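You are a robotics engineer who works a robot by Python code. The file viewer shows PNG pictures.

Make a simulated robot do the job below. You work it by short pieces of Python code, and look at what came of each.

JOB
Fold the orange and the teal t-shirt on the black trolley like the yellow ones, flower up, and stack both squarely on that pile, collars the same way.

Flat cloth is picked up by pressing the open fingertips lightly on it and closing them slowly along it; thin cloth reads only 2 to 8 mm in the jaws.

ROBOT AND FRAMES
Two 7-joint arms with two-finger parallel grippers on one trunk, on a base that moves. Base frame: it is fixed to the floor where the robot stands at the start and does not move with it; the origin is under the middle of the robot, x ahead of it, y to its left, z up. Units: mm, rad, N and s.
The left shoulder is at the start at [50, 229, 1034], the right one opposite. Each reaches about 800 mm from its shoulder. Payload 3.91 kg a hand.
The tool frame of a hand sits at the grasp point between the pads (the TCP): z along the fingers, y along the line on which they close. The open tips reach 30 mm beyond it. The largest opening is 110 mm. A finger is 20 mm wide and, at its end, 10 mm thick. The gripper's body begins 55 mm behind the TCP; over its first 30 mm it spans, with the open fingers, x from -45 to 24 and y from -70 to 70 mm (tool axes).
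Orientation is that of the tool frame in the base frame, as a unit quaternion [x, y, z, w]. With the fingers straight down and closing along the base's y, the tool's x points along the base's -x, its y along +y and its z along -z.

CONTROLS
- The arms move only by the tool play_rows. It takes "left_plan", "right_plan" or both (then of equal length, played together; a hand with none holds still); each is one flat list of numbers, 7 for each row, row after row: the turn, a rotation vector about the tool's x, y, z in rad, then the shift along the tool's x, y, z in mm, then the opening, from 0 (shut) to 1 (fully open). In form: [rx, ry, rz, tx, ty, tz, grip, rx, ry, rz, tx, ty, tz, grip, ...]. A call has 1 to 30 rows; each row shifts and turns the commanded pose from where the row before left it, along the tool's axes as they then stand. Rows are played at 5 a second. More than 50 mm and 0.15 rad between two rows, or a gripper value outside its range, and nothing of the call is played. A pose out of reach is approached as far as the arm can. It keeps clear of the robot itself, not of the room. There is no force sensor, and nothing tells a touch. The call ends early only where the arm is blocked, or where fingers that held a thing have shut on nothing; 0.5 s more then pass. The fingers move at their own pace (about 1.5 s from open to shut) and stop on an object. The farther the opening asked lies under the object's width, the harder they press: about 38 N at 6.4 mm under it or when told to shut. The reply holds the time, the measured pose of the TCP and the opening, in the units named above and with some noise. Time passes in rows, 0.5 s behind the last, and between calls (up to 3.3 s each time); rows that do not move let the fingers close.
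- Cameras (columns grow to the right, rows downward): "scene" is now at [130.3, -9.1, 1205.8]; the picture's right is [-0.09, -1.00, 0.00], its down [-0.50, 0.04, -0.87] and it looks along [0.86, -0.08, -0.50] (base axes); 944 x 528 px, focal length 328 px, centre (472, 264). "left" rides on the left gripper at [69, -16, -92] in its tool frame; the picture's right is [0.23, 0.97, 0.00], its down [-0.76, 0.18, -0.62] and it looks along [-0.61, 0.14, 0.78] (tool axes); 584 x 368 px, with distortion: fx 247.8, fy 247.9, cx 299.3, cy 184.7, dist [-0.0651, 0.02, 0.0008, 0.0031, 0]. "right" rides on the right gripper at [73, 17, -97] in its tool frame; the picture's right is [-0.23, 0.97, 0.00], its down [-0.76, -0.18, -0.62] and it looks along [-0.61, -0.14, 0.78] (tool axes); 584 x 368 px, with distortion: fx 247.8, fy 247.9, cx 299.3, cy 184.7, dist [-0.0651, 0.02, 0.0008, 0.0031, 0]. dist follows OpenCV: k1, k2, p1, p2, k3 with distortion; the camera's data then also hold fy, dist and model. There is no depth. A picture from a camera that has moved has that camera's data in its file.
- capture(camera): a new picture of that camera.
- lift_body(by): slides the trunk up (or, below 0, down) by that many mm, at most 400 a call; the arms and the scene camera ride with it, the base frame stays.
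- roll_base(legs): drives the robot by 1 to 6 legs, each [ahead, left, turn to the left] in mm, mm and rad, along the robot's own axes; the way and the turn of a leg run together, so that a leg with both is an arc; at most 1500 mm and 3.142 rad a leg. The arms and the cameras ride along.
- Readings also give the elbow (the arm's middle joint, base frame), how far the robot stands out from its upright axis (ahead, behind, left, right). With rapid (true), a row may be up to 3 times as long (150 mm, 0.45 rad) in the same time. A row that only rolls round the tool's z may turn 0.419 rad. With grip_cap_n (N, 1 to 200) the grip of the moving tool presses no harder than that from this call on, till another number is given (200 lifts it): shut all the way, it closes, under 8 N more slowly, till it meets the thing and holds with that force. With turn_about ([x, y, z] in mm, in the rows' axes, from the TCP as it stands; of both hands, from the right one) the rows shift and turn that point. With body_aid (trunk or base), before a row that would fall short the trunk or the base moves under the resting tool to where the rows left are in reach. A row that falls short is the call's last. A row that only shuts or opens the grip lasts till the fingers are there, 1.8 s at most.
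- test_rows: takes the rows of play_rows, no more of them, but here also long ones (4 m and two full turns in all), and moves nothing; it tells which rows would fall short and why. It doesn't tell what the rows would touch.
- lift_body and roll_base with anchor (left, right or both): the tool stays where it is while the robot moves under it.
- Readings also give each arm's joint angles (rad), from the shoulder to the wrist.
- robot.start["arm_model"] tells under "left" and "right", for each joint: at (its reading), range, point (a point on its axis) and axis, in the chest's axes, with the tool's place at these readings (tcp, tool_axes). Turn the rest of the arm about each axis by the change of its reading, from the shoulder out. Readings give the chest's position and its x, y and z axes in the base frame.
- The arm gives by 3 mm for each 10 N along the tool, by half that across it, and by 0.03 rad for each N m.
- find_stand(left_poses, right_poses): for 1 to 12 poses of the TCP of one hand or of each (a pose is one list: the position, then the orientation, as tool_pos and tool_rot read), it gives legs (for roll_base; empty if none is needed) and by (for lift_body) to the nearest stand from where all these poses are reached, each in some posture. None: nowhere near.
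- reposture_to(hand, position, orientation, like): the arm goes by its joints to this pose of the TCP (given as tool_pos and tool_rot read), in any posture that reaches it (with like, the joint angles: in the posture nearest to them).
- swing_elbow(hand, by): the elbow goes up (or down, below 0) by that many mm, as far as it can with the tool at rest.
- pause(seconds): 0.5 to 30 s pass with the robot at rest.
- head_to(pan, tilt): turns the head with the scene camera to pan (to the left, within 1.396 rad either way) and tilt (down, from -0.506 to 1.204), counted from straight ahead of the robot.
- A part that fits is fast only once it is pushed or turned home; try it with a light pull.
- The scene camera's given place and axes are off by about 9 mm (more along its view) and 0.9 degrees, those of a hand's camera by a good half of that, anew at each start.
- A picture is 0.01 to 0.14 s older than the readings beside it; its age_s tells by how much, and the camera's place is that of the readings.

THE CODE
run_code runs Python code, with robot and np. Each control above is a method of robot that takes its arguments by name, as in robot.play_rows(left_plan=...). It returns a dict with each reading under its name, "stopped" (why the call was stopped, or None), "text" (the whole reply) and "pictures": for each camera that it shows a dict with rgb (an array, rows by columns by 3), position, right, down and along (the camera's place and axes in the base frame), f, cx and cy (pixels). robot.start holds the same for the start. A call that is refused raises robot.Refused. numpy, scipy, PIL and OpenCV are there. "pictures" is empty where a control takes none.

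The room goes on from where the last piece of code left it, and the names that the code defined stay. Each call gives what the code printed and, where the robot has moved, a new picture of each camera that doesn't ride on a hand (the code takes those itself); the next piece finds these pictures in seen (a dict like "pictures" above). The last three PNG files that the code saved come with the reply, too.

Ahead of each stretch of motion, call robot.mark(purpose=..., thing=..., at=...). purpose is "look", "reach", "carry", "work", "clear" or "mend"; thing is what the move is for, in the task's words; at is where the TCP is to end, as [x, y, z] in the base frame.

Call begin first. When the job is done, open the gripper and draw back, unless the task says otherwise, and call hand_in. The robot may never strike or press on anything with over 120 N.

Request:
begin()

```text
The code runs in /workdir/runs/start0.
time_s: 0.0
left_tool_pos: [462.7, 113.5, 1142.7]
left_tool_rot: [0.0, 1.0, -0.003, 0.003]
left_width: 109.8
left_joint angles: [2.52, 0.291, -2.149, 1.232, -0.67, 1.709, -2.41]
left_elbow: [233.9, 301.9, 1273.9]
right_tool_pos: [376.2, -180.7, 1037.8]
right_tool_rot: [0.003, 1.0, 0.004, 0.0]
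right_width: 109.8
right_joint angles: [2.238, 0.81, -1.733, 1.923, -1.028, 1.712, -2.018]
right_elbow: [231.0, -440.0, 1172.8]
trunk travel left (down, up): [-254.0, 249.0]
robot x, y, heading: [-1.8, 0.9, -0.001]
stands out: [510.0, 300.0, 380.0, 500.0]
chest position: [-0.1, 0.0, 1034.5]
chest axes: [[1.0, 0.0, 0.0], [0.0, 1.0, 0.0], [0.0, 0.0, 1.0]]
head pan, tilt: [-0.089, 0.525]
at 0 s; pictures: scene
```

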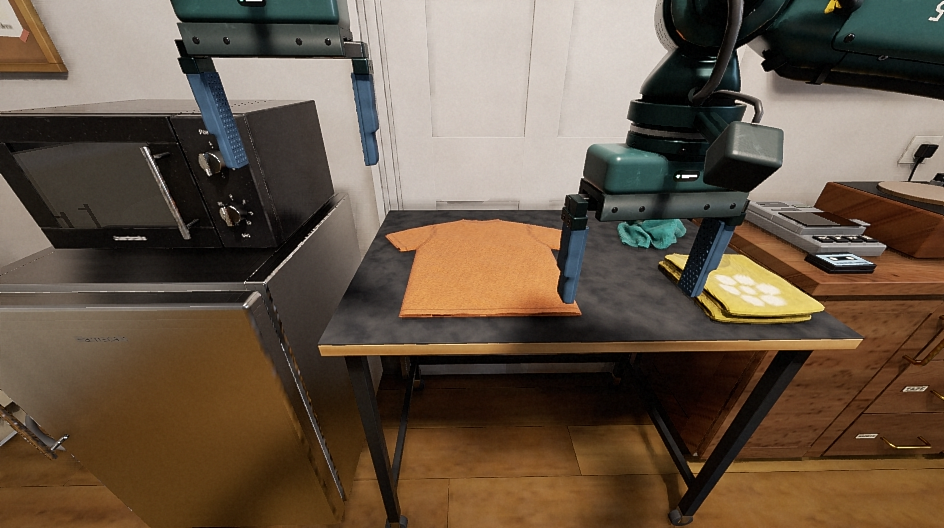

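```python
from PIL import Image
import cv2, json
print(robot.start.keys())
for k,v in robot.start.items():
    if k not in ('pictures','text'): print(k, v)
def save(p,name,scale=1,crop=None):
    im=Image.fromarray(p['rgb'] if isinstance(p,dict) else p)
    if crop: im=im.crop(crop)
    if scale!=1: im=im.resize((int(im.width*scale),int(im.height*scale)),Image.LANCZOS)
    im.save(name)
P={}
for c in ['scene','left','right']:
    r=robot.capture(camera=c)
    P[c]=r['pictures'][c]
    print({k:v for k,v in P[c].items() if k!='rgb'})
save(P['scene'],'s.png',3,(300,170,900,380))
save(P['left'],'l.png',2); save(P['right'],'r.png',2)
```

```text
dict_keys(['stopped', 'text', 'time_s', 'left_tool_pos', 'left_tool_rot', 'left_width', 'left_joint angles', 'left_elbow', 'right_tool_pos', 'right_tool_rot', 'right_width', 'right_joint angles', 'right_elbow', 'trunk travel left (down, up)', 'robot x, y, heading', 'stands out', 'chest position', 'chest axes', 'head pan, tilt', 'pictures', 'arm_model'])
stopped None
time_s 0.0
left_tool_pos [462.7, 113.5, 1142.7]
left_tool_rot [0.0, 1.0, -0.003, 0.003]
left_width 109.8
left_joint angles [2.52, 0.291, -2.149, 1.232, -0.67, 1.709, -2.41]
left_elbow [233.9, 301.9, 1273.9]
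right_tool_pos [376.2, -180.7, 1037.8]
right_tool_rot [0.003, 1.0, 0.004, 0.0]
right_width 109.8
right_joint angles [2.238, 0.81, -1.733, 1.923, -1.028, 1.712, -2.018]
right_elbow [231.0, -440.0, 1172.8]
trunk travel left (down, up) [-254.0, 249.0]
robot x, y, heading [-1.8, 0.9, -0.001]
stands out [510.0, 300.0, 380.0, 500.0]
chest position [-0.1, 0.0, 1034.5]
chest axes [[1.0, 0.0, 0.0], [0.0, 1.0, 0.0], [0.0, 0.0, 1.0]]
head pan, tilt [-0.089, 0.525]
arm_model {'left': {'at': [2.52095, 0.29182, -2.14798, 1.23133, -0.67003, 1.70903, -2.41047], 'range': [[-1.15192, 2.96706], [-0.40143, 2.56563], [-2.56563, 2.56563], [0.03491, 2.51327], [-2.86234, 2.86234], [-2.00713, 2.00713], [-3.00197, 3.00197]], 'point': [[50.0, 164.6, 0.0], [50.0, 229.0, 0.0], [101.8, 255.8, 72.5], [234.3, 302.1, 239.1], [311.6, 249.5, 268.5], [461.8, 114.6, 298.1], [462.1, 114.3, 243.1]], 'axis': [[0.0, -1.0, 0.0], [-0.8135, 0.0, 0.5815], [-0.5569, -0.2877, -0.7791], [0.5904, 0.5226, -0.6151], [-0.7362, 0.661, -0.1451], [0.6682, 0.744, -0.0008], [-0.0051, 0.0056, 1.0]], 'slides': [False, False, False, False, False, False, False], 'tcp': [462.8, 113.6, 108.2], 'tool_axes': [[-1.0, 0.0007, -0.0051], [0.0007, 1.0, -0.0056], [0.0051, -0.0056, -1.0]]}, 'right': {'at': [2.23769, 0.80966, -1.73294, 1.9237, -1.0273, 1.71287, -2.0183], 'range': [[-1.15192, 2.96706], [-0.40143, 2.56563], [-2.56563, 2.56563], [0.03491, 2.51327], [-2.86234, 2.86234], [-2.00713, 2.00713], [-3.00197, 3.00197]], 'point': [[50.0, -164.6, 0.0], [50.0, -229.0, 0.0], [100.4, -296.3, 39.7], [231.2, -439.8, 138.6], [287.6, -363.4, 163.0], [375.9, -182.0, 193.2], [376.0, -181.6, 138.2]], 'axis': [[0.0, -1.0, 0.0], [0.6185, 0.0, -0.7858], [0.542, -0.7241, 0.4266], [-0.5186, 0.1114, 0.8478], [0.4332, 0.889, 0.1482], [-0.8991, 0.4377, 0.0026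], [0.0006, 0.0071, -1.0]], 'slides': [False, False, False, False, False, False, False], 'tcp': [376.1, -180.7, 3.2], 'tool_axes': [[-1.0, 0.0056, -0.0006], [0.0056, 1.0, 0.0071], [0.0006, 0.0071, -1.0]]}}
{'position': array([ 130.3,   -9.1, 1205.8]), 'right': array([-0.0893, -0.996 ,  0.    ]), 'down': array([-0.4997,  0.0448, -0.8651]), 'along': array([ 0.8616, -0.0772, -0.5017]), 'f': 328.4, 'cx': 472.0, 'cy': 264.0, 'age_s': 0.045}
{'position': array([ 394.4,   98.9, 1234. ]), 'right': array([-0.2264,  0.974 , -0.0071]), 'down': array([0.7588, 0.181 , 0.6257]), 'along': array([ 0.6107,  0.1363, -0.7801]), 'f': 247.8, 'cx': 299.3, 'cy': 184.7, 'fy': 247.9, 'dist': array([-0.0651,  0.02  ,  0.0008,  0.0031,  0.    ]), 'model': 'radial', 'age_s': 0.026}
{'position': array([ 303.2, -165. , 1134.6]), 'right': array([0.233 , 0.9724, 0.0064]), 'down': array([ 0.7603, -0.1863,  0.6223]), 'along': array([ 0.6064, -0.14  , -0.7828]), 'f': 247.8, 'cx': 299.3, 'cy': 184.7, 'fy': 247.9, 'dist': array([-0.0651,  0.02  ,  0.0008,  0.0031,  0.    ]), 'model': 'radial', 'age_s': 0.027}
at 0 s; pictures: s.png, l.png, r.png
```

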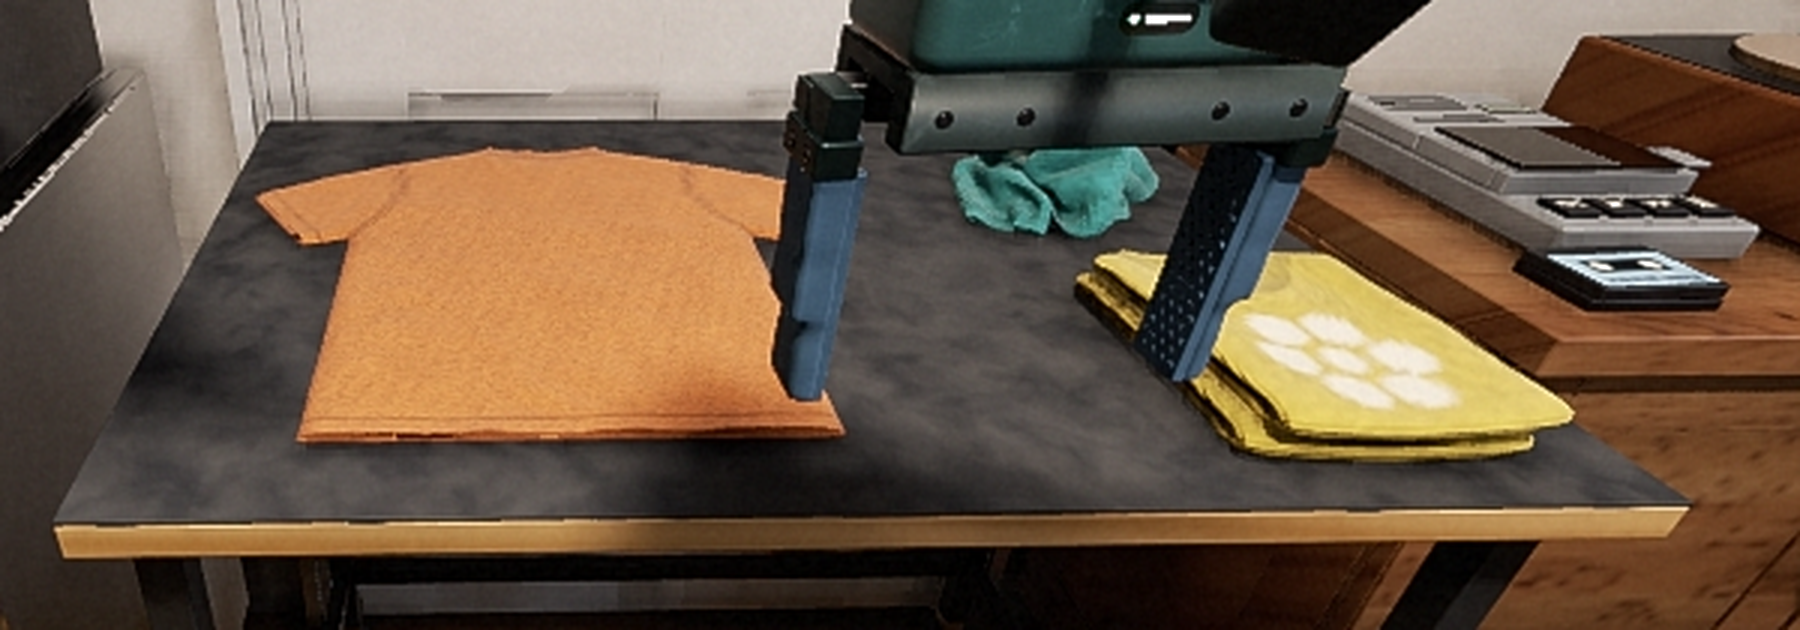

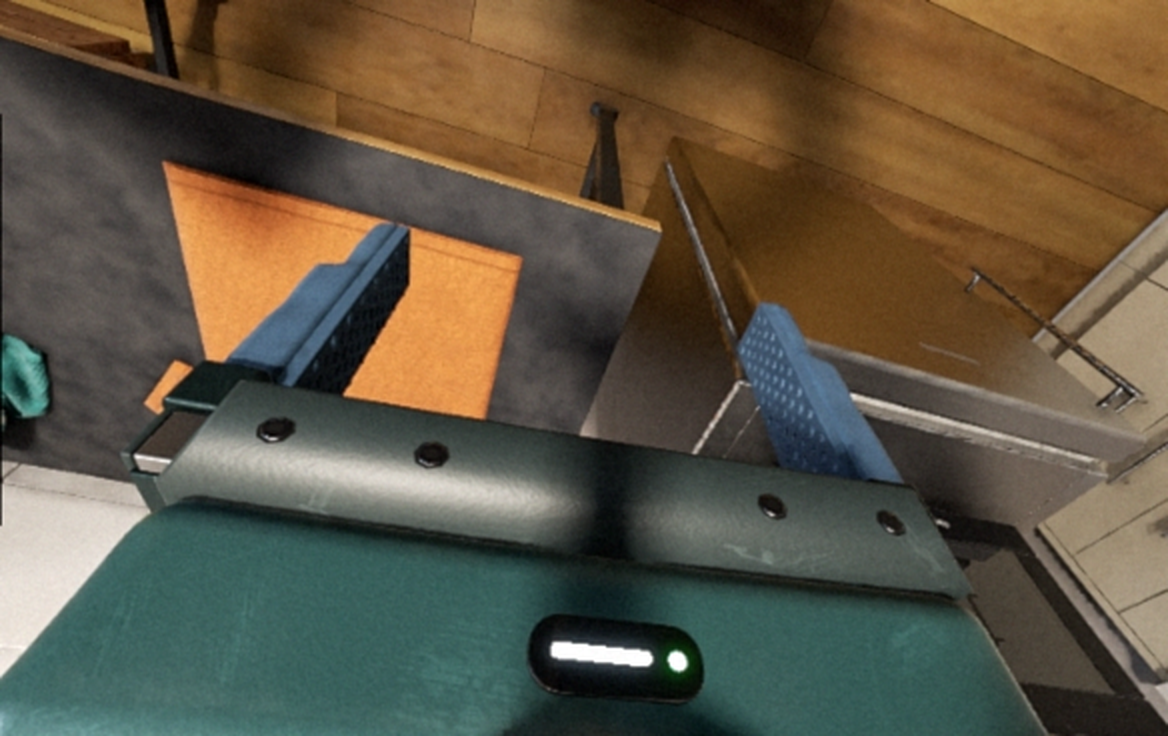

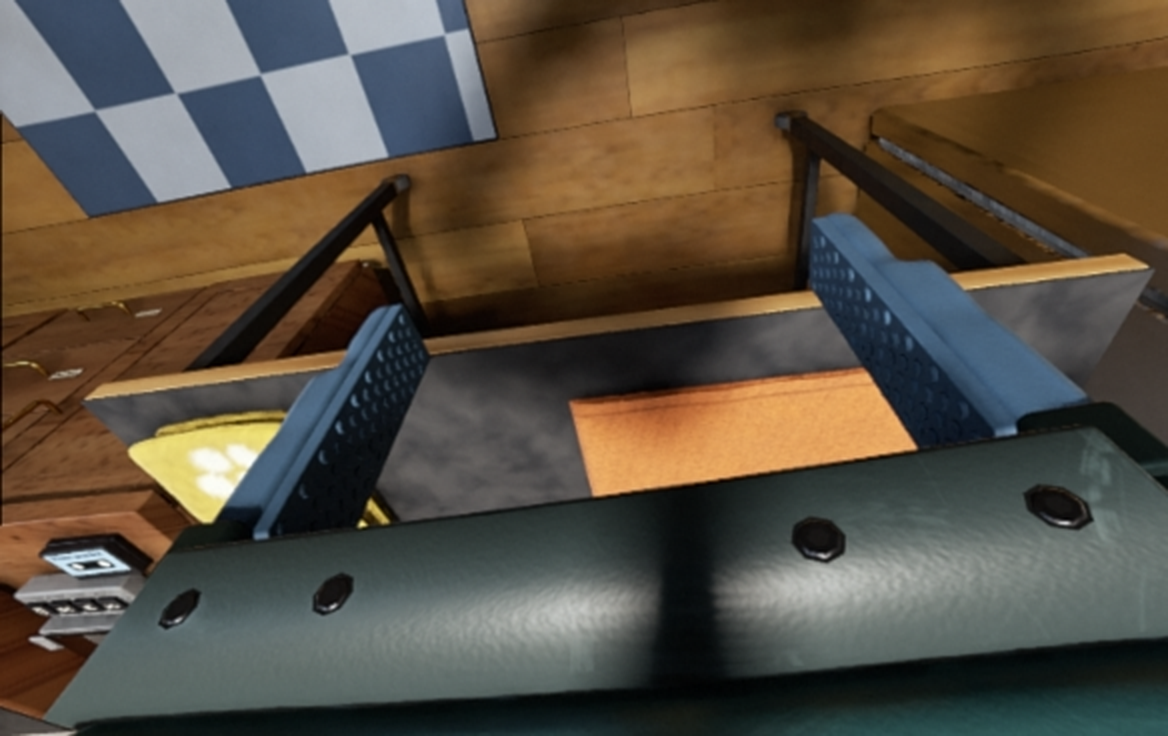

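```python
from scipy.spatial.transform import Rotation as Rot
def ray(p,u,v):
    if 'dist' in p:
        K=np.array([[p['f'],0,p['cx']],[0,p['fy'],p['cy']],[0,0,1]])
        x,y=cv2.undistortPoints(np.array([[[u,v]]],float),K,np.array(p['dist']))[0,0]
    else:
        x=(u-p['cx'])/p['f']; y=(v-p['cy'])/p['f']
    d=np.array(p['along'])+x*np.array(p['right'])+y*np.array(p['down'])
    return np.array(p['position'],float),d/np.linalg.norm(d)
def tri(obs):
    A=np.zeros((3,3));b=np.zeros(3);rs=[]
    for p,u,v in obs:
        o,d=ray(p,u,v);M=np.eye(3)-np.outer(d,d);A+=M;b+=M@o;rs.append((o,M))
    X=np.linalg.solve(A,b)
    return X.round(1),[round(float(np.linalg.norm(M@(X-o))),1) for o,M in rs]
def onz(p,u,v,z):
    o,d=ray(p,u,v);return (o+d*(z-o[2])/d[2])
def proj(p,X):
    X=np.asarray(X,float);d=X-np.array(p['position'])
    zz=d@np.array(p['along']);x=d@np.array(p['right'])/zz;y=d@np.array(p['down'])/zz
    if 'dist' in p:
        k1,k2,p1,p2,k3=p['dist'];r2=x*x+y*y;k=1+k1*r2+k2*r2*r2
        x,y=x*k+2*p1*x*y+p2*(r2+2*x*x),y*k+p1*(r2+2*y*y)+2*p2*x*y
        return np.stack([x*p['f']+p['cx'],y*p['fy']+p['cy']],-1)
    return np.stack([x*p['f']+p['cx'],y*p['f']+p['cy']],-1)
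S,L,R=P['scene'],P['left'],P['right']
print(tri([(S,318.5,345),(L,330,113.5),(R,575.5,134)]))
print(tri([(S,863,338.5),(R,42.5,200)]))
print(tri([(S,399.5,316.5),(L,260.5,128.5)]))
print(tri([(S,581.5,315),(L,82,81),(R,285,200.5)]))
print(tri([(L,82,81),(R,285,200.5)]))
print(tri([(L,330,113.5),(R,575.5,134)]))
```

```text
(array([549.5, 194.6, 821. ]), [10.3, 7.6, 3.0])
(array([ 455.6, -639.1,  849.6]), [4.8, 4.8])
(array([599. ,  75.9, 833. ]), [2.7, 2.7])
(array([ 595.2, -256.6,  803.6]), [8.3, 5.9, 5.2])
(array([ 600.4, -261.3,  789.2]), [0.6, 0.6])
(array([548. , 186.7, 824.2]), [1.2, 1.2])
at 0 s; pictures: none, as the robot has not moved
```

```python
from PIL import ImageDraw
def ortho(p,z,xr=(450,1250),yr=(-850,300),s=1.3,grid=50,name=None,marks=None):
    H=int((xr[1]-xr[0])*s);W=int((yr[1]-yr[0])*s)
    xs=xr[1]-(np.arange(H)+.5)/s; ys=yr[1]-(np.arange(W)+.5)/s
    X=np.stack(list(np.meshgrid(xs,ys,indexing='ij'))+[np.full((H,W),float(z))],-1)
    uv=proj(p,X).astype(np.float32)
    d=X-np.array(p['position']); zz=d@np.array(p['along'])
    bad=zz/np.linalg.norm(d,axis=-1)<0.42
    uv[bad]=-100
    im=cv2.remap(p['rgb'],uv[...,0]-.5,uv[...,1]-.5,cv2.INTER_CUBIC)
    raw=im.copy()
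    im=Image.fromarray(im);dr=ImageDraw.Draw(im,'RGBA')
    if grid:
        for x in range(int(np.ceil(xr[0]/grid))*grid,xr[1],grid):
            r=(xr[1]-x)*s;dr.line([(0,r),(W,r)],fill=(255,255,255,60));dr.text((2,r-11),str(x),fill=(255,255,0,255))
        for y in range(int(np.ceil(yr[0]/grid))*grid,yr[1],grid):
            c=(yr[1]-y)*s;dr.line([(c,0),(c,H)],fill=(255,255,255,60));dr.text((c+2,2),str(y),fill=(0,255,255,255))
    for m in (marks or []):
        r=(xr[1]-m[0])*s;c=(yr[1]-m[1])*s;dr.ellipse([c-3,r-3,c+3,r+3],outline=(255,0,255,255))
    if name: im.save(name)
    return raw
ortho(S,815,name='o.png');
for u,v in [(318.5,345),(863,338.5),(389,210.5),(399.5,316.5),(581.5,315),(385.5,236),(400,251),(416,250),(463,219.5),(498,219.5),(551,250)]:
    print(u,v,onz(S,u,v,815).round())
save(S,'s.png',8,(640,235,840,335))
```

```text
318.5 345 [557. 209. 815.]
863 338.5 [ 490. -711.  815.]
389 210.5 [1176.  172.  815.]
399.5 316.5 [620.  82. 815.]
581.5 315 [ 594. -256.  815.]
385.5 236 [978. 156. 815.]
400 251 [884. 107. 815.]
416 250 [885.  67. 815.]
463 219.5 [1077.  -66.  815.]
498 219.5 [1068. -174.  815.]
551 250 [ 855. -277.  815.]
at 0 s; pictures: o.png, s.png
```

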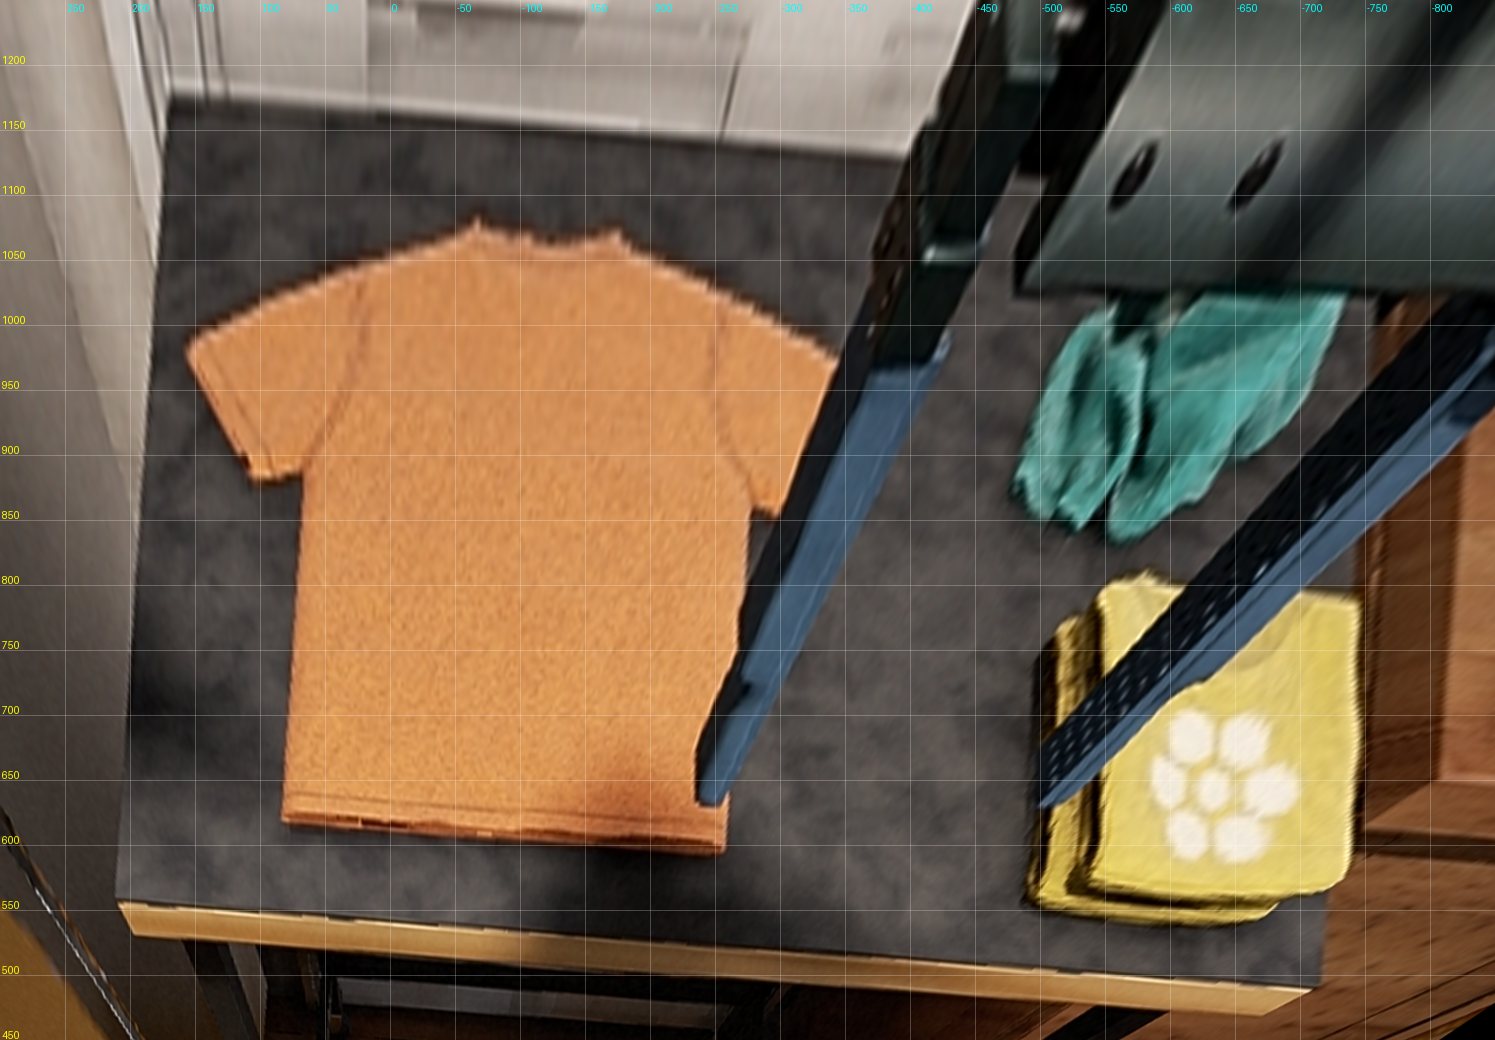

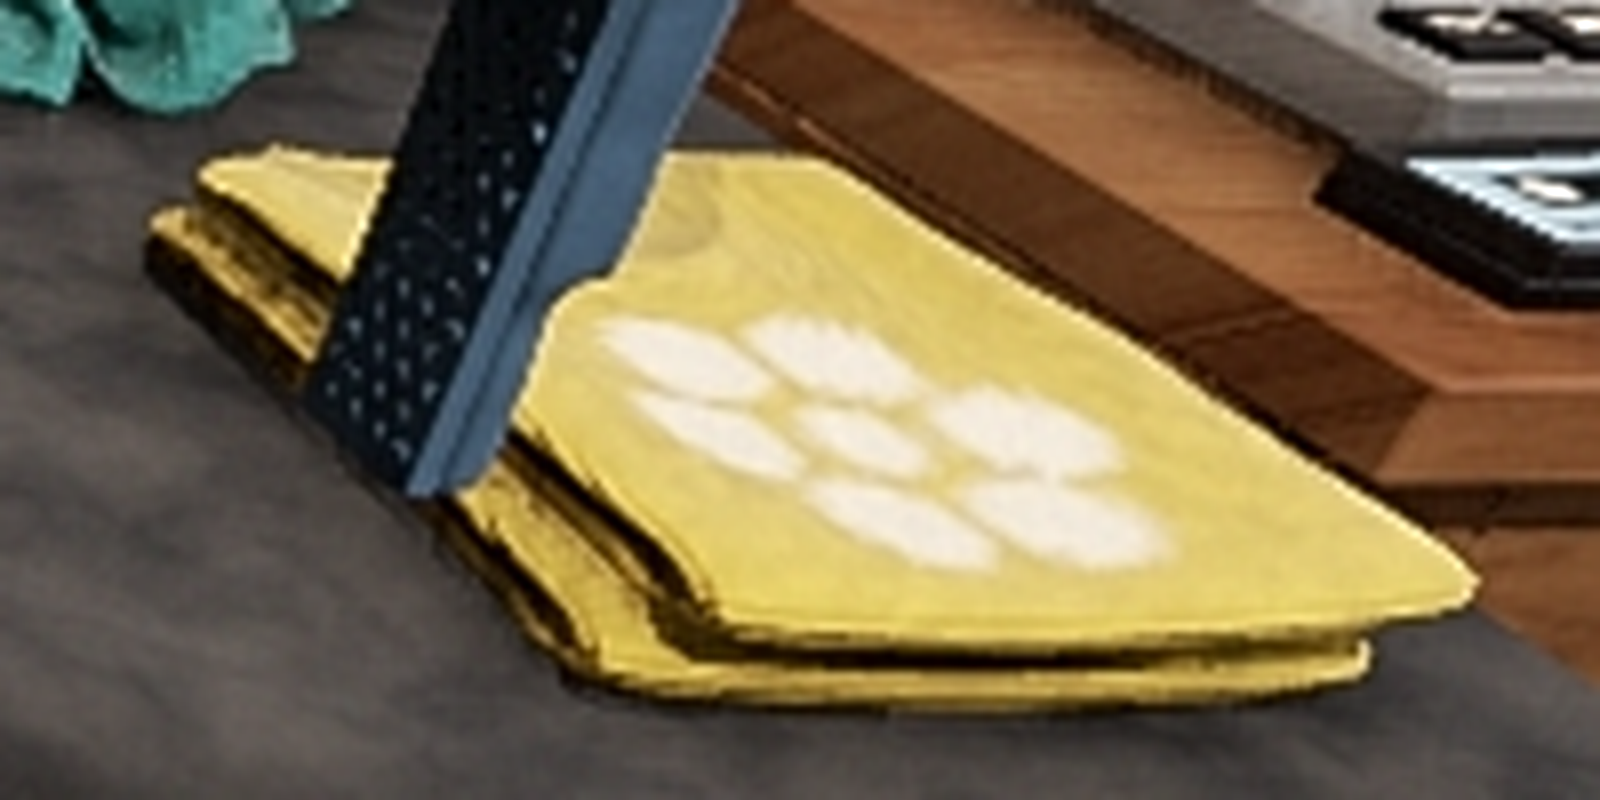

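```python
robot.mark(purpose="look",thing="black trolley and the floor before it",at=[376,-181,1038])
r=robot.head_to(pan=-0.089,tilt=1.15)
print(r['text'])
```

```text
time_s: 1.4
left_tool_pos: [462.7, 113.5, 1142.7]
left_tool_rot: [0.0, 1.0, -0.003, 0.003]
left_width: 109.8
left_joint angles: [2.52, 0.291, -2.149, 1.232, -0.67, 1.709, -2.41]
left_elbow: [233.9, 301.9, 1273.9]
right_tool_pos: [376.2, -180.7, 1037.8]
right_tool_rot: [0.003, 1.0, 0.004, 0.0]
right_width: 109.8
right_joint angles: [2.238, 0.81, -1.733, 1.923, -1.028, 1.712, -2.018]
right_elbow: [231.0, -440.0, 1172.8]
trunk travel left (down, up): [-254.0, 249.0]
robot x, y, heading: [-1.8, 0.9, -0.001]
stands out: [510.0, 300.0, 380.0, 500.0]
chest position: [-0.1, 0.0, 1034.5]
chest axes: [[1.0, 0.0, 0.0], [0.0, 1.0, 0.0], [0.0, 0.0, 1.0]]
head pan, tilt: [-0.089, 1.148]
at 1 s; pictures: scene
```

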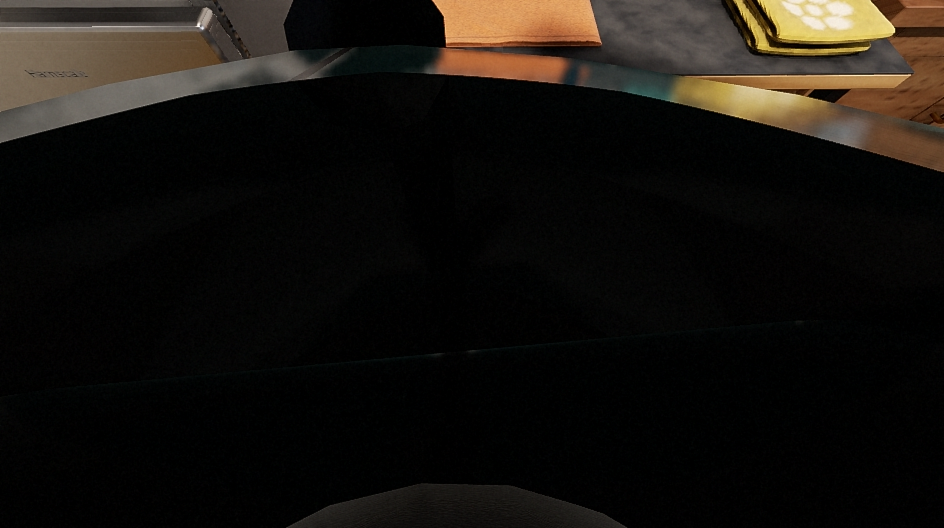

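```python
print({k:v for k,v in seen['scene'].items() if k!='rgb'})
def Rdown(yaw=0,tilt=0,tdir=0):
    # fingers down, closing along base y rotated by yaw; fingers lean by tilt toward direction tdir (base)
    R0=Rot.from_quat([0,1,0,0])
    ax=np.array([np.sin(tdir),-np.cos(tdir),0])
    return Rot.from_rotvec(ax*tilt)*Rot.from_euler('z',yaw)*R0
def pose(p,Rr): return [float(x) for x in p]+[float(x) for x in Rr.as_quat()]
print(Rdown(0,0.5,0).apply([0,0,1]))
for t in [0,0.4]:
    r=robot.find_stand(left_poses=[pose([1040,-30,845],Rdown(0,t)),pose([970,130,845],Rdown(0,t))],right_poses=[pose([1030,-200,845],Rdown(0,t)),pose([640,60,845],Rdown(0,0))])
    print(r['text'])
```

```text
{'position': array([  94. ,   -5.8, 1152.3]), 'right': array([-0.0893, -0.996 ,  0.    ]), 'down': array([-0.9085,  0.0814, -0.4099]), 'along': array([ 0.4083, -0.0366, -0.9121]), 'f': 328.4, 'cx': 472.0, 'cy': 264.0, 'age_s': 0.037}
[ 0.47942554  0.         -0.87758256]
legs: None
by: None
legs: [[375.0, -150.0, 0.0]]
by: -100.0
at 1 s; pictures: scene
```

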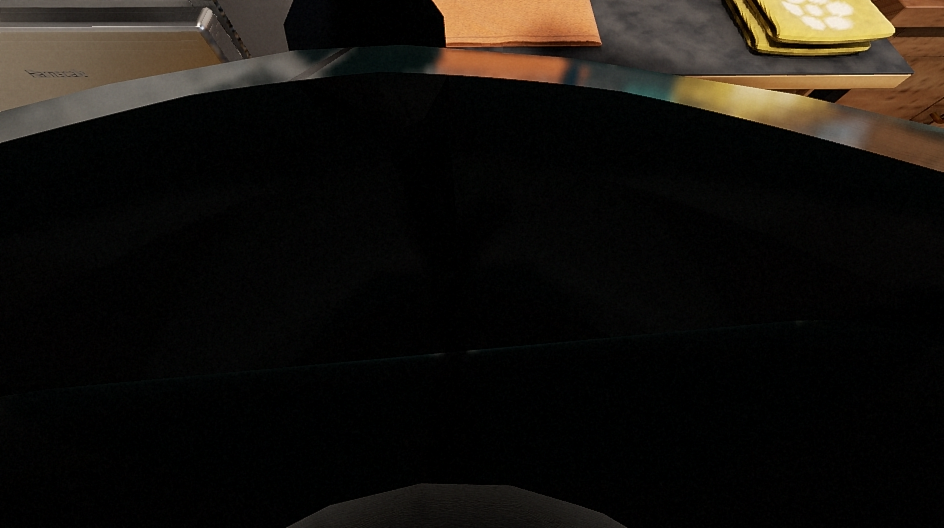

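```python
save(S,'s.png',3,(320,330,860,528))
print('FL wheel',onz(S,397,526,0).round(), onz(L,300,53,0).round(), onz(R,392,61,0).round())
print('FR wheel',onz(S,678,524,0).round(), onz(R,201,91,0).round())
print('BL wheel',onz(S,416,391,0).round(),'BR',onz(S,615,385,0).round())
print(tri([(S,396,521),(L,300,54),(R,393,61)]))
print(tri([(S,679,517),(R,201,91)]))
AM=robot.start['arm_model']
def fk(hand,q,full=False):
    m=AM[hand];Rm=np.eye(3);t=np.zeros(3);pts=[];axs=[]
    for i in range(7):
        p=np.array(m['point'][i]);a=np.array(m['axis'][i]);a=a/np.linalg.norm(a)
        pts.append(Rm@p+t);axs.append(Rm@a)
        Ri=Rot.from_rotvec(a*(q[i]-m['at'][i])).as_matrix()
        t=t+Rm@(p-Ri@p);Rm=Rm@Ri
    tcp=Rm@np.array(m['tcp'])+t;Rt=Rm@np.array(m['tool_axes']).T
    return (tcp,Rt,np.array(pts),np.array(axs)) if full else (tcp,Rt)
for h in ['left','right']:
    tcp,Rt,pts,axs=fk(h,AM[h]['at'],True)
    print(np.linalg.norm(pts[3]-pts[1]),np.linalg.norm(pts[5]-pts[3]),np.linalg.norm(tcp-pts[5]))
    qq=np.array(AM[h]['at']);qq[3]=0.035;tcp,Rt,pts,axs=fk(h,qq,True);print(np.linalg.norm(pts[5]-pts[1]))
    print(fk(h,np.zeros(7),True))
```

```text
FL wheel [619. 179.   0.] [614. 143.   0.] [621. 171.   0.]
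FR wheel [ 547. -686.    0.] [ 544. -677.    0.]
BL wheel [1116.  149.    0.] BR [1069. -736.    0.]
(array([597.4, 152.7,  91.7]), [16.4, 12.7, 4.5])
(array([ 509.1, -608.5,  157.4]), [2.7, 2.7])
310.6105439292105 300.65511803393605 189.90526585642647
610.5624064080567
(array([  50.11635037,  229.05597879, -799.8613076 ]), array([[-1.00001324e+00,  8.39313772e-05,  5.45654583e-07],
       [ 1.12490830e-04,  1.00001592e+00, -3.55603454e-05],
       [ 3.37024131e-06, -3.91297433e-05, -1.00002868e+00]]), array([[  50.        ,  164.6       ,    0.        ],
       [  50.        ,  229.        ,    0.        ],
       [  50.02358309,  229.03215682,  -93.0469151 ],
       [  70.08648994,  229.06993479, -309.96390001],
       [  50.07458903,  228.99943307, -405.91143177],
       [  50.11343249,  229.02626637, -609.95605378],
       [  50.10429949,  229.00532935, -664.95768538]]), array([[ 0.00000000e+00, -1.00000000e+00,  0.00000000e+00],
       [ 9.99999999e-01,  0.00000000e+00,  4.44115179e-05],
       [-5.29122395e-05, -1.85964581e-05,  9.99999998e-01],
       [-2.38587913e-05, -9.99999998e-01,  6.00347708e-05],
       [-1.53646867e-04,  2.29083687e-05,  9.99999988e-01],
       [-4.69096895e-05, -9.99999999e-01, -5.85893481e-06],
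       [-5.45638932e-07,  3.55593254e-05,  9.99999999e-01]]))
310.6123629220189 300.6328159067137 190.00455257703697
610.5421869015003
(array([  49.94739293, -229.10437447, -799.94046122]), array([[-1.00001585e+00,  1.47926667e-04,  4.35232190e-05],
       [ 1.43655881e-04,  1.00004087e+00, -8.37945049e-05],
       [-8.32938322e-05, -8.71492794e-05, -1.00002538e+00]]), array([[  50.        , -164.6       ,    0.        ],
       [  50.        , -229.        ,    0.        ],
       [  50.01728325, -228.96603904,  -92.98138818],
       [  69.9928561 , -229.01752854, -309.967733  ],
       [  49.92163294, -228.97579317, -405.93868829],
       [  49.95766728, -229.08614565, -609.93593465],
       [  49.92219843, -229.03466817, -664.93744456]]), array([[ 0.00000000e+00, -1.00000000e+00,  0.00000000e+00],
       [-9.99999997e-01,  0.00000000e+00,  7.07288661e-05],
       [-7.54486389e-05, -3.05869232e-05, -9.99999997e-01],
       [-2.95334285e-06, -9.99999994e-01,  1.05039957e-04],
       [ 1.10131863e-05, -1.26079282e-04, -9.99999992e-01],
       [-9.93128112e-05, -9.99999988e-01,  1.15577743e-04],
       [ 4.35221142e-05, -8.37923778e-05, -9.99999996e-01]]))
at 1 s; pictures: s.png
```

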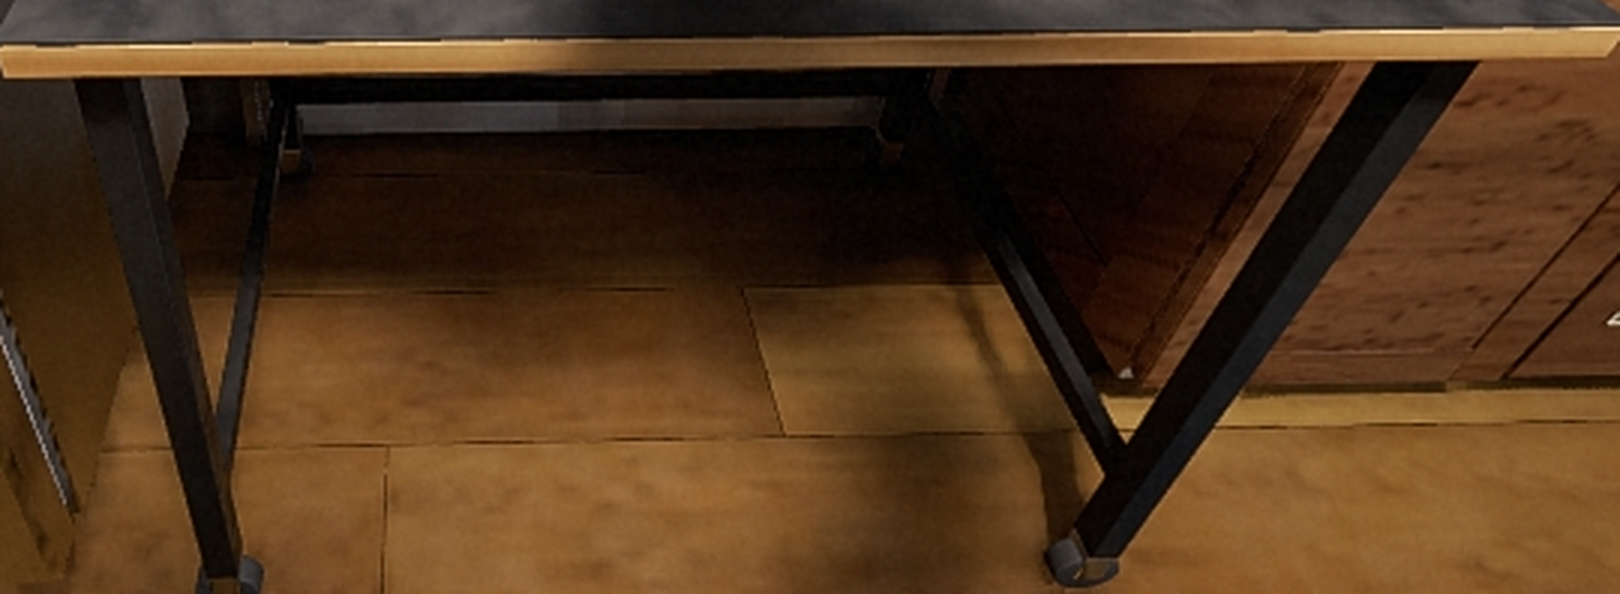

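```python
print('fridge corner',tri([(S,262,292),(L,371,191)]))
robot.mark(purpose="reach",thing="orange t-shirt",at=[643,-421,1038])
r=robot.head_to(pan=0.0,tilt=0.70)
r=robot.roll_base(legs=[[280,-205,-0.07]])
print(r['text'])
```

```text
fridge corner (array([668.9, 321.4, 854.4]), [13.5, 13.5])
time_s: 5.3
left_tool_pos: [735.7, -137.1, 1142.7]
left_tool_rot: [0.034, 0.999, -0.003, 0.002]
left_width: 109.8
left_joint angles: [2.52, 0.291, -2.149, 1.23, -0.67, 1.709, -2.41]
left_elbow: [521.0, 66.1, 1273.9]
right_tool_pos: [629.1, -424.9, 1038.0]
right_tool_rot: [0.037, 0.999, 0.003, 0.0]
right_width: 109.8
right_joint angles: [2.238, 0.81, -1.733, 1.923, -1.026, 1.712, -2.018]
right_elbow: [467.0, -674.1, 1173.1]
trunk travel left (down, up): [-254.0, 249.0]
robot x, y, heading: [266.4, -221.1, -0.067]
stands out: [510.0, 300.0, 380.0, 500.0]
chest position: [266.2, -219.2, 1034.4]
chest axes: [[0.9977, -0.0679, 0.0002], [0.0679, 0.9977, -0.0001], [-0.0002, 0.0001, 1.0]]
head pan, tilt: [-0.002, 0.702]
at 5 s; pictures: scene
```

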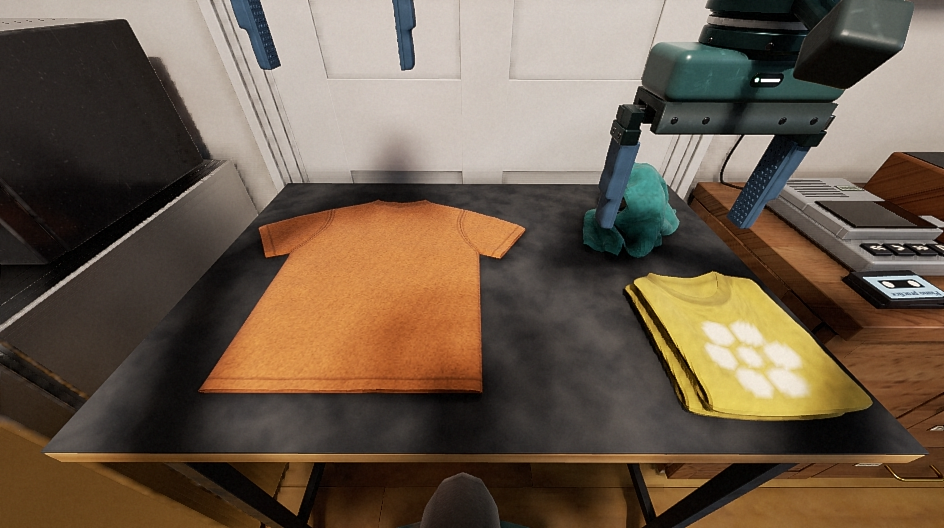

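```python
def snap(cams=('scene','left','right')):
    out={}
    for c in cams:
        r=robot.capture(camera=c);out[c]=r['pictures'][c];out[c]['state']={k:v for k,v in r.items() if k not in('pictures','text')}
    return out
P1=snap()
print({k:v for k,v in P1['scene'].items() if k not in('rgb','state')})
save(P1['scene'],'s.png',2);save(P1['left'],'l.png',2);save(P1['right'],'r.png',2)
```

```text
{'position': array([ 389.8, -227.7, 1188.6]), 'right': array([-6.960e-02, -9.976e-01,  1.000e-04]), 'down': array([-0.6435,  0.0448, -0.7641]), 'along': array([ 0.7623, -0.0532, -0.645 ]), 'f': 328.4, 'cx': 472.0, 'cy': 264.0, 'age_s': 0.02}
at 5 s; pictures: s.png, l.png, r.png
```

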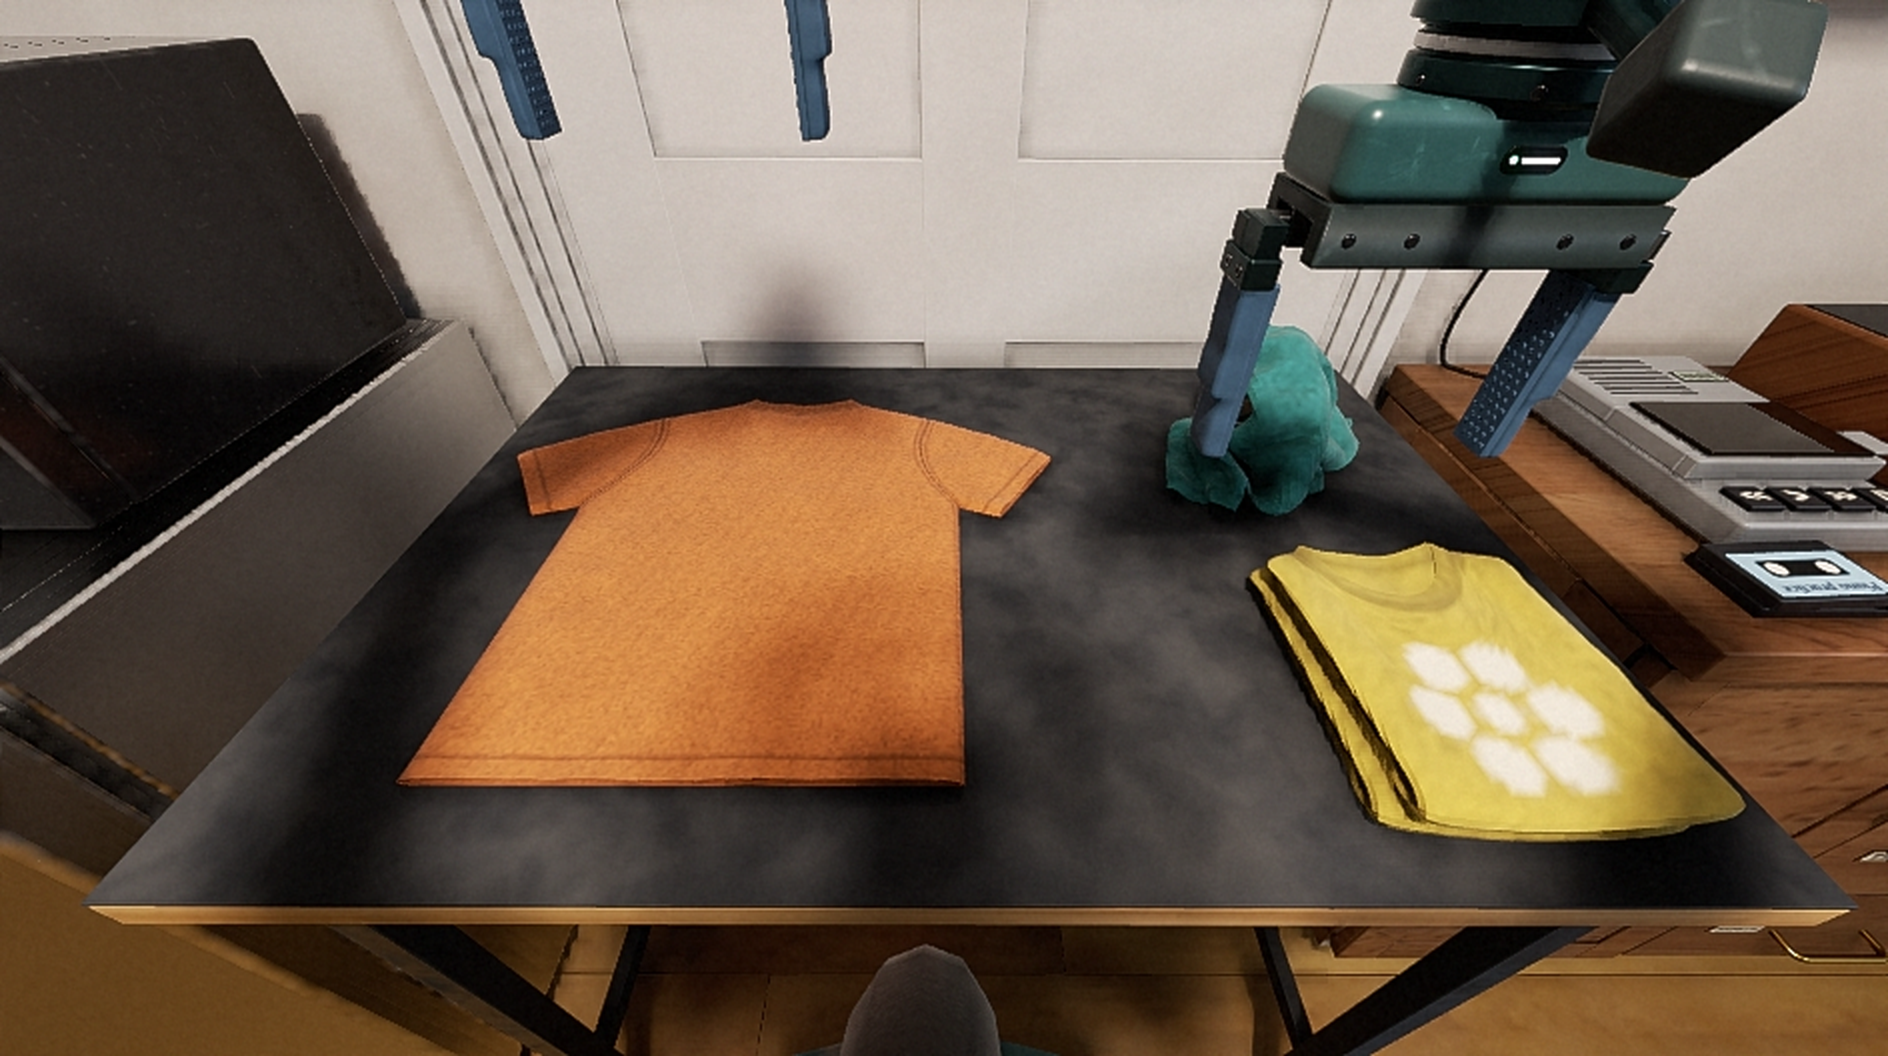

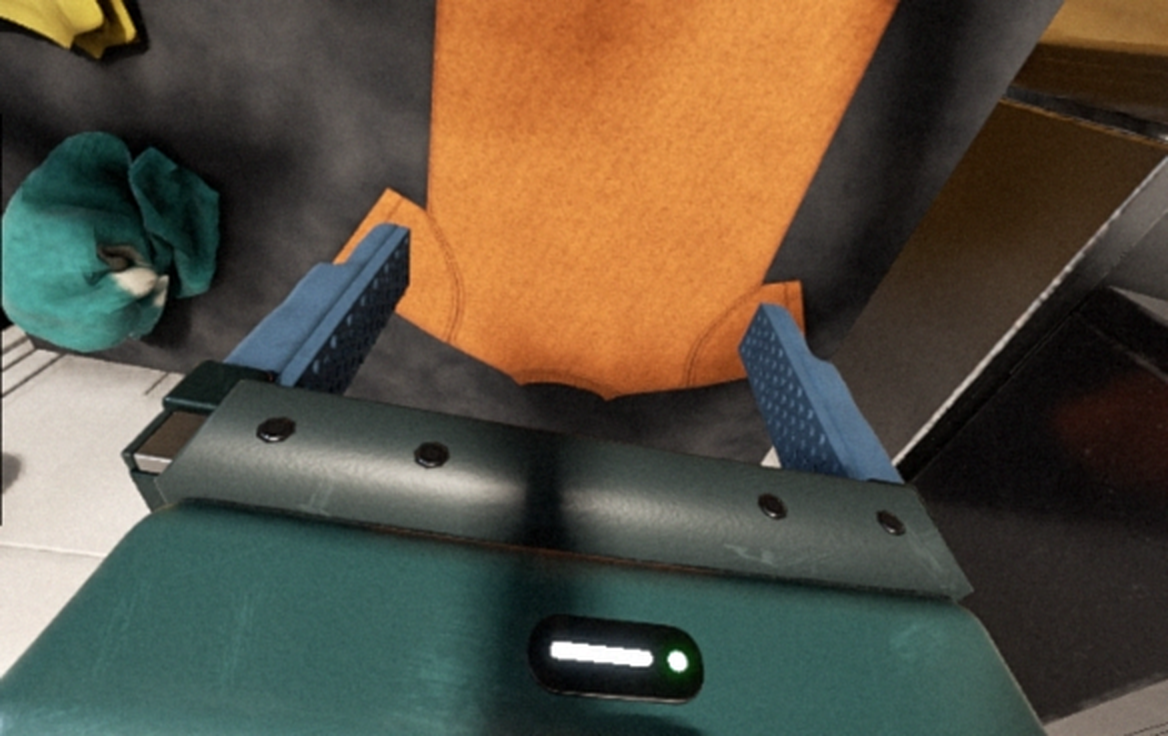

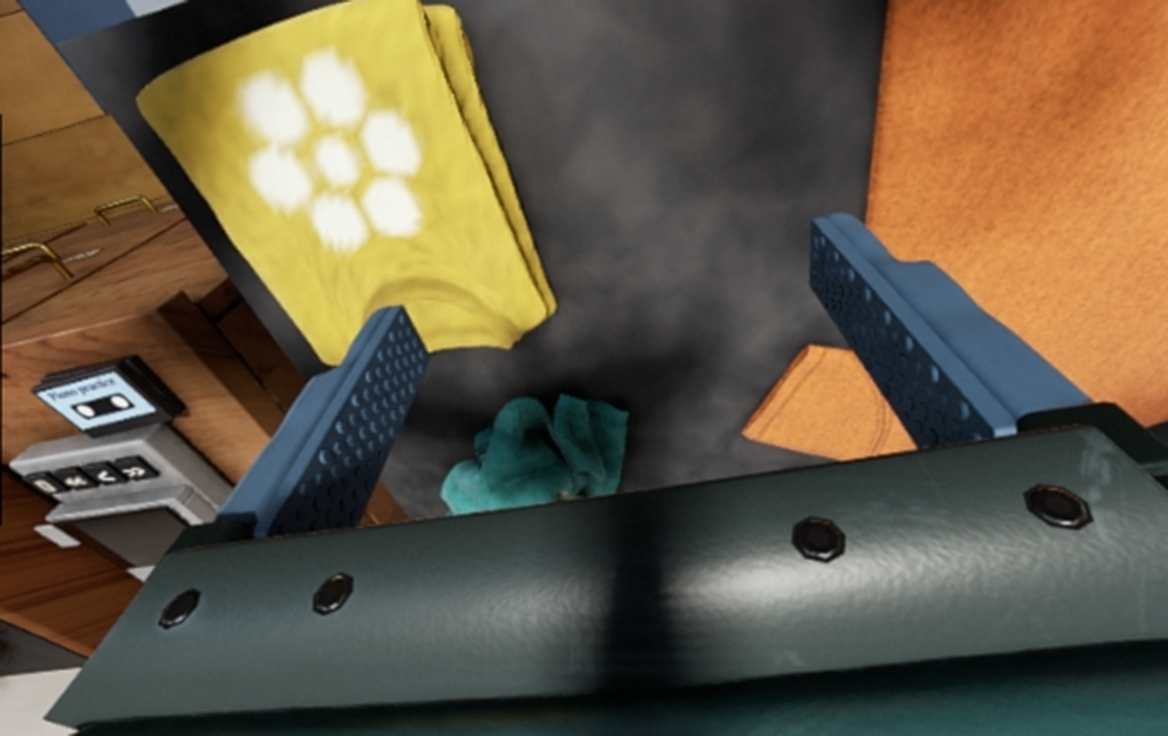

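```python
from scipy.optimize import least_squares
P0=P
st0={k:v for k,v in robot.start.items() if k not in('pictures','text')}
for c in P0: P0[c]['state']=st0
def corr(p,e):
    q=dict(p);B=np.array([p['right'],p['down'],p['along']],float).T
    U,_,Vt=np.linalg.svd(B);B=U@Vt
    q['position']=np.array(p['position'])+B@e[:3]
    B2=B@Rot.from_rotvec(e[3:6]).as_matrix()
    q['right'],q['down'],q['along']=B2.T
    return q
obs=[] # (set,cam,name,u,v)
def add(s,c,d,k=1):
    for n,(u,v) in d.items(): obs.append((s,c,n,u/k,v/k))
add(0,'scene',dict(FL=(318.5,345),FR=(863,338.5),BL=(389,210.5),hL=(399.5,316.5),hR=(581.5,315),sLt=(385.5,236),sLb=(400,251),aL=(416,250),nL=(463,219.5),nR=(498,219.5),aR=(551,250),fc=(747.3,290.2)))
add(0,'left',dict(FL=(660,227),hL=(521,257),hR=(164,162),sRt=(143,403),sRb=(175,360)),2)
add(0,'right',dict(FL=(1151,268),FR=(85,400),hR=(570,401)),2)
add(1,'scene',dict(FL=(88,906),FR=(1857,907),BL=(577,366),hL=(398,784),hR=(965,785),sLt=(517,455),sLb=(530,515),aL=(579,507),sRt=(1051,457),sRb=(1002,517),aR=(959,510),nL=(757,400),nR=(853,400),fc=(1498,713),ynL=(1300,546)),2)
add(1,'left',dict(sRb=(388,188),aR=(428,210),aL=(763,284),sLb=(800,281),nL=(608,401),nR=(520,385)),2)
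add(1,'right',dict(sRb=(807,345),sRt=(742,433),fc=(337,160),ynL=(510,349),FR=(57,43)),2)
names=sorted({o[2] for o in obs})
def toolpt(st,h,v): return np.array(st[h+'_tool_pos'])+Rot.from_quat(st[h+'_tool_rot']).apply(v)
tips=[(1,'scene','right',(10,55,30),(1224,457)),(1,'scene','right',(10,-55,30),(1482,456)),(1,'scene','right',(-10,-55,30),(1455,434)),
(1,'scene','left',(10,55,30),(543,139)),(1,'scene','left',(-10,55,30),(562,132)),(1,'scene','left',(10,-55,30),(804,140)),
(1,'left','left',(10,-55,30),(409,227)),(1,'left','left',(-10,-55,30),(409,287)),(1,'left','left',(10,55,30),(762,304)),(1,'left','left',(-10,55,30),(738,349)),
(1,'right','right',(10,-55,30),(402,306)),(1,'right','right',(-10,-55,30),(430,352)),(1,'right','right',(10,55,30),(811,220)),(1,'right','right',(-10,55,30),(810,285))]
PS=[P0,P1]
for s,c,h,v,uv in tips: print(c,h,v,(proj(PS[s][c],toolpt(PS[s][c]['state'],h,v))*2).round(),uv)
def unpack(x):
    E={'scene':x[0:6],'left':x[6:12],'right':x[12:18]};return E,x[18:21],x[21],x[22:].reshape(-1,3)
def res(x):
    E,b,zt,X=unpack(x);r=[]
    for s,c,n,u,v in obs:
        Y=X[names.index(n)]
        if s==0: Y=Rot.from_euler('z',b[2]).apply(Y)+[b[0],b[1],0]
        r+=list((proj(corr(PS[s][c],E[c]),Y)-[u,v])/0.8)
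    for s,c,h,v,uv in tips:
        r+=list((proj(corr(PS[s][c],E[c]),toolpt(PS[s][c]['state'],h,v))-np.array(uv)/2)/(3.5 if c=='scene' else 2))
    r+=list(E['scene']/[5,5,8,.01,.01,.01])+list(E['left']/[4,4,4,.007,.007,.007])+list(E['right']/[4,4,4,.007,.007,.007])+list(b/[4,4,.003])
    for i,n in enumerate(names):
        if n in('FL','FR','BL'): r.append((X[i,2]-zt)/.5)
        elif n not in('fc','ynL'): r.append((X[i,2]-zt-3)/1.5)
    return np.array(r)
X0=[onz(P1['scene'],*[o[3:] for o in obs if o[0]==1 and o[1]=='scene' and o[2]==n][0],815) for n in names]
sol=least_squares(res,np.r_[np.zeros(21),815,np.ravel(X0)],loss='soft_l1',x_scale='jac')
E,b,zt,X=unpack(sol.x)
np.set_printoptions(suppress=True,precision=3,linewidth=150)
print(E,b,zt, np.sqrt(np.diag(np.linalg.inv(sol.jac.T@sol.jac)))[21])
for n,x in zip(names,X): print(n,x.round(1))
print(res(sol.x).round(1))
```

```text
Traceback (most recent call last):
  File "code9", line 29, in <module>
    for s,c,h,v,uv in tips: print(c,h,v,(proj(PS[s][c],toolpt(PS[s][c]['state'],h,v))*2).round(),uv)
                                                       ~~~~~~^^^^^^^^^^^^^^^^^^^^^^^
  File "code9", line 23, in toolpt
    def toolpt(st,h,v): return np.array(st[h+'_tool_pos'])+Rot.from_quat(st[h+'_tool_rot']).apply(v)
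                                        ~~^^^^^^^^^^^^^^^
KeyError: 'right_tool_pos'
at 5 s; pictures: none, as the robot has not moved
```

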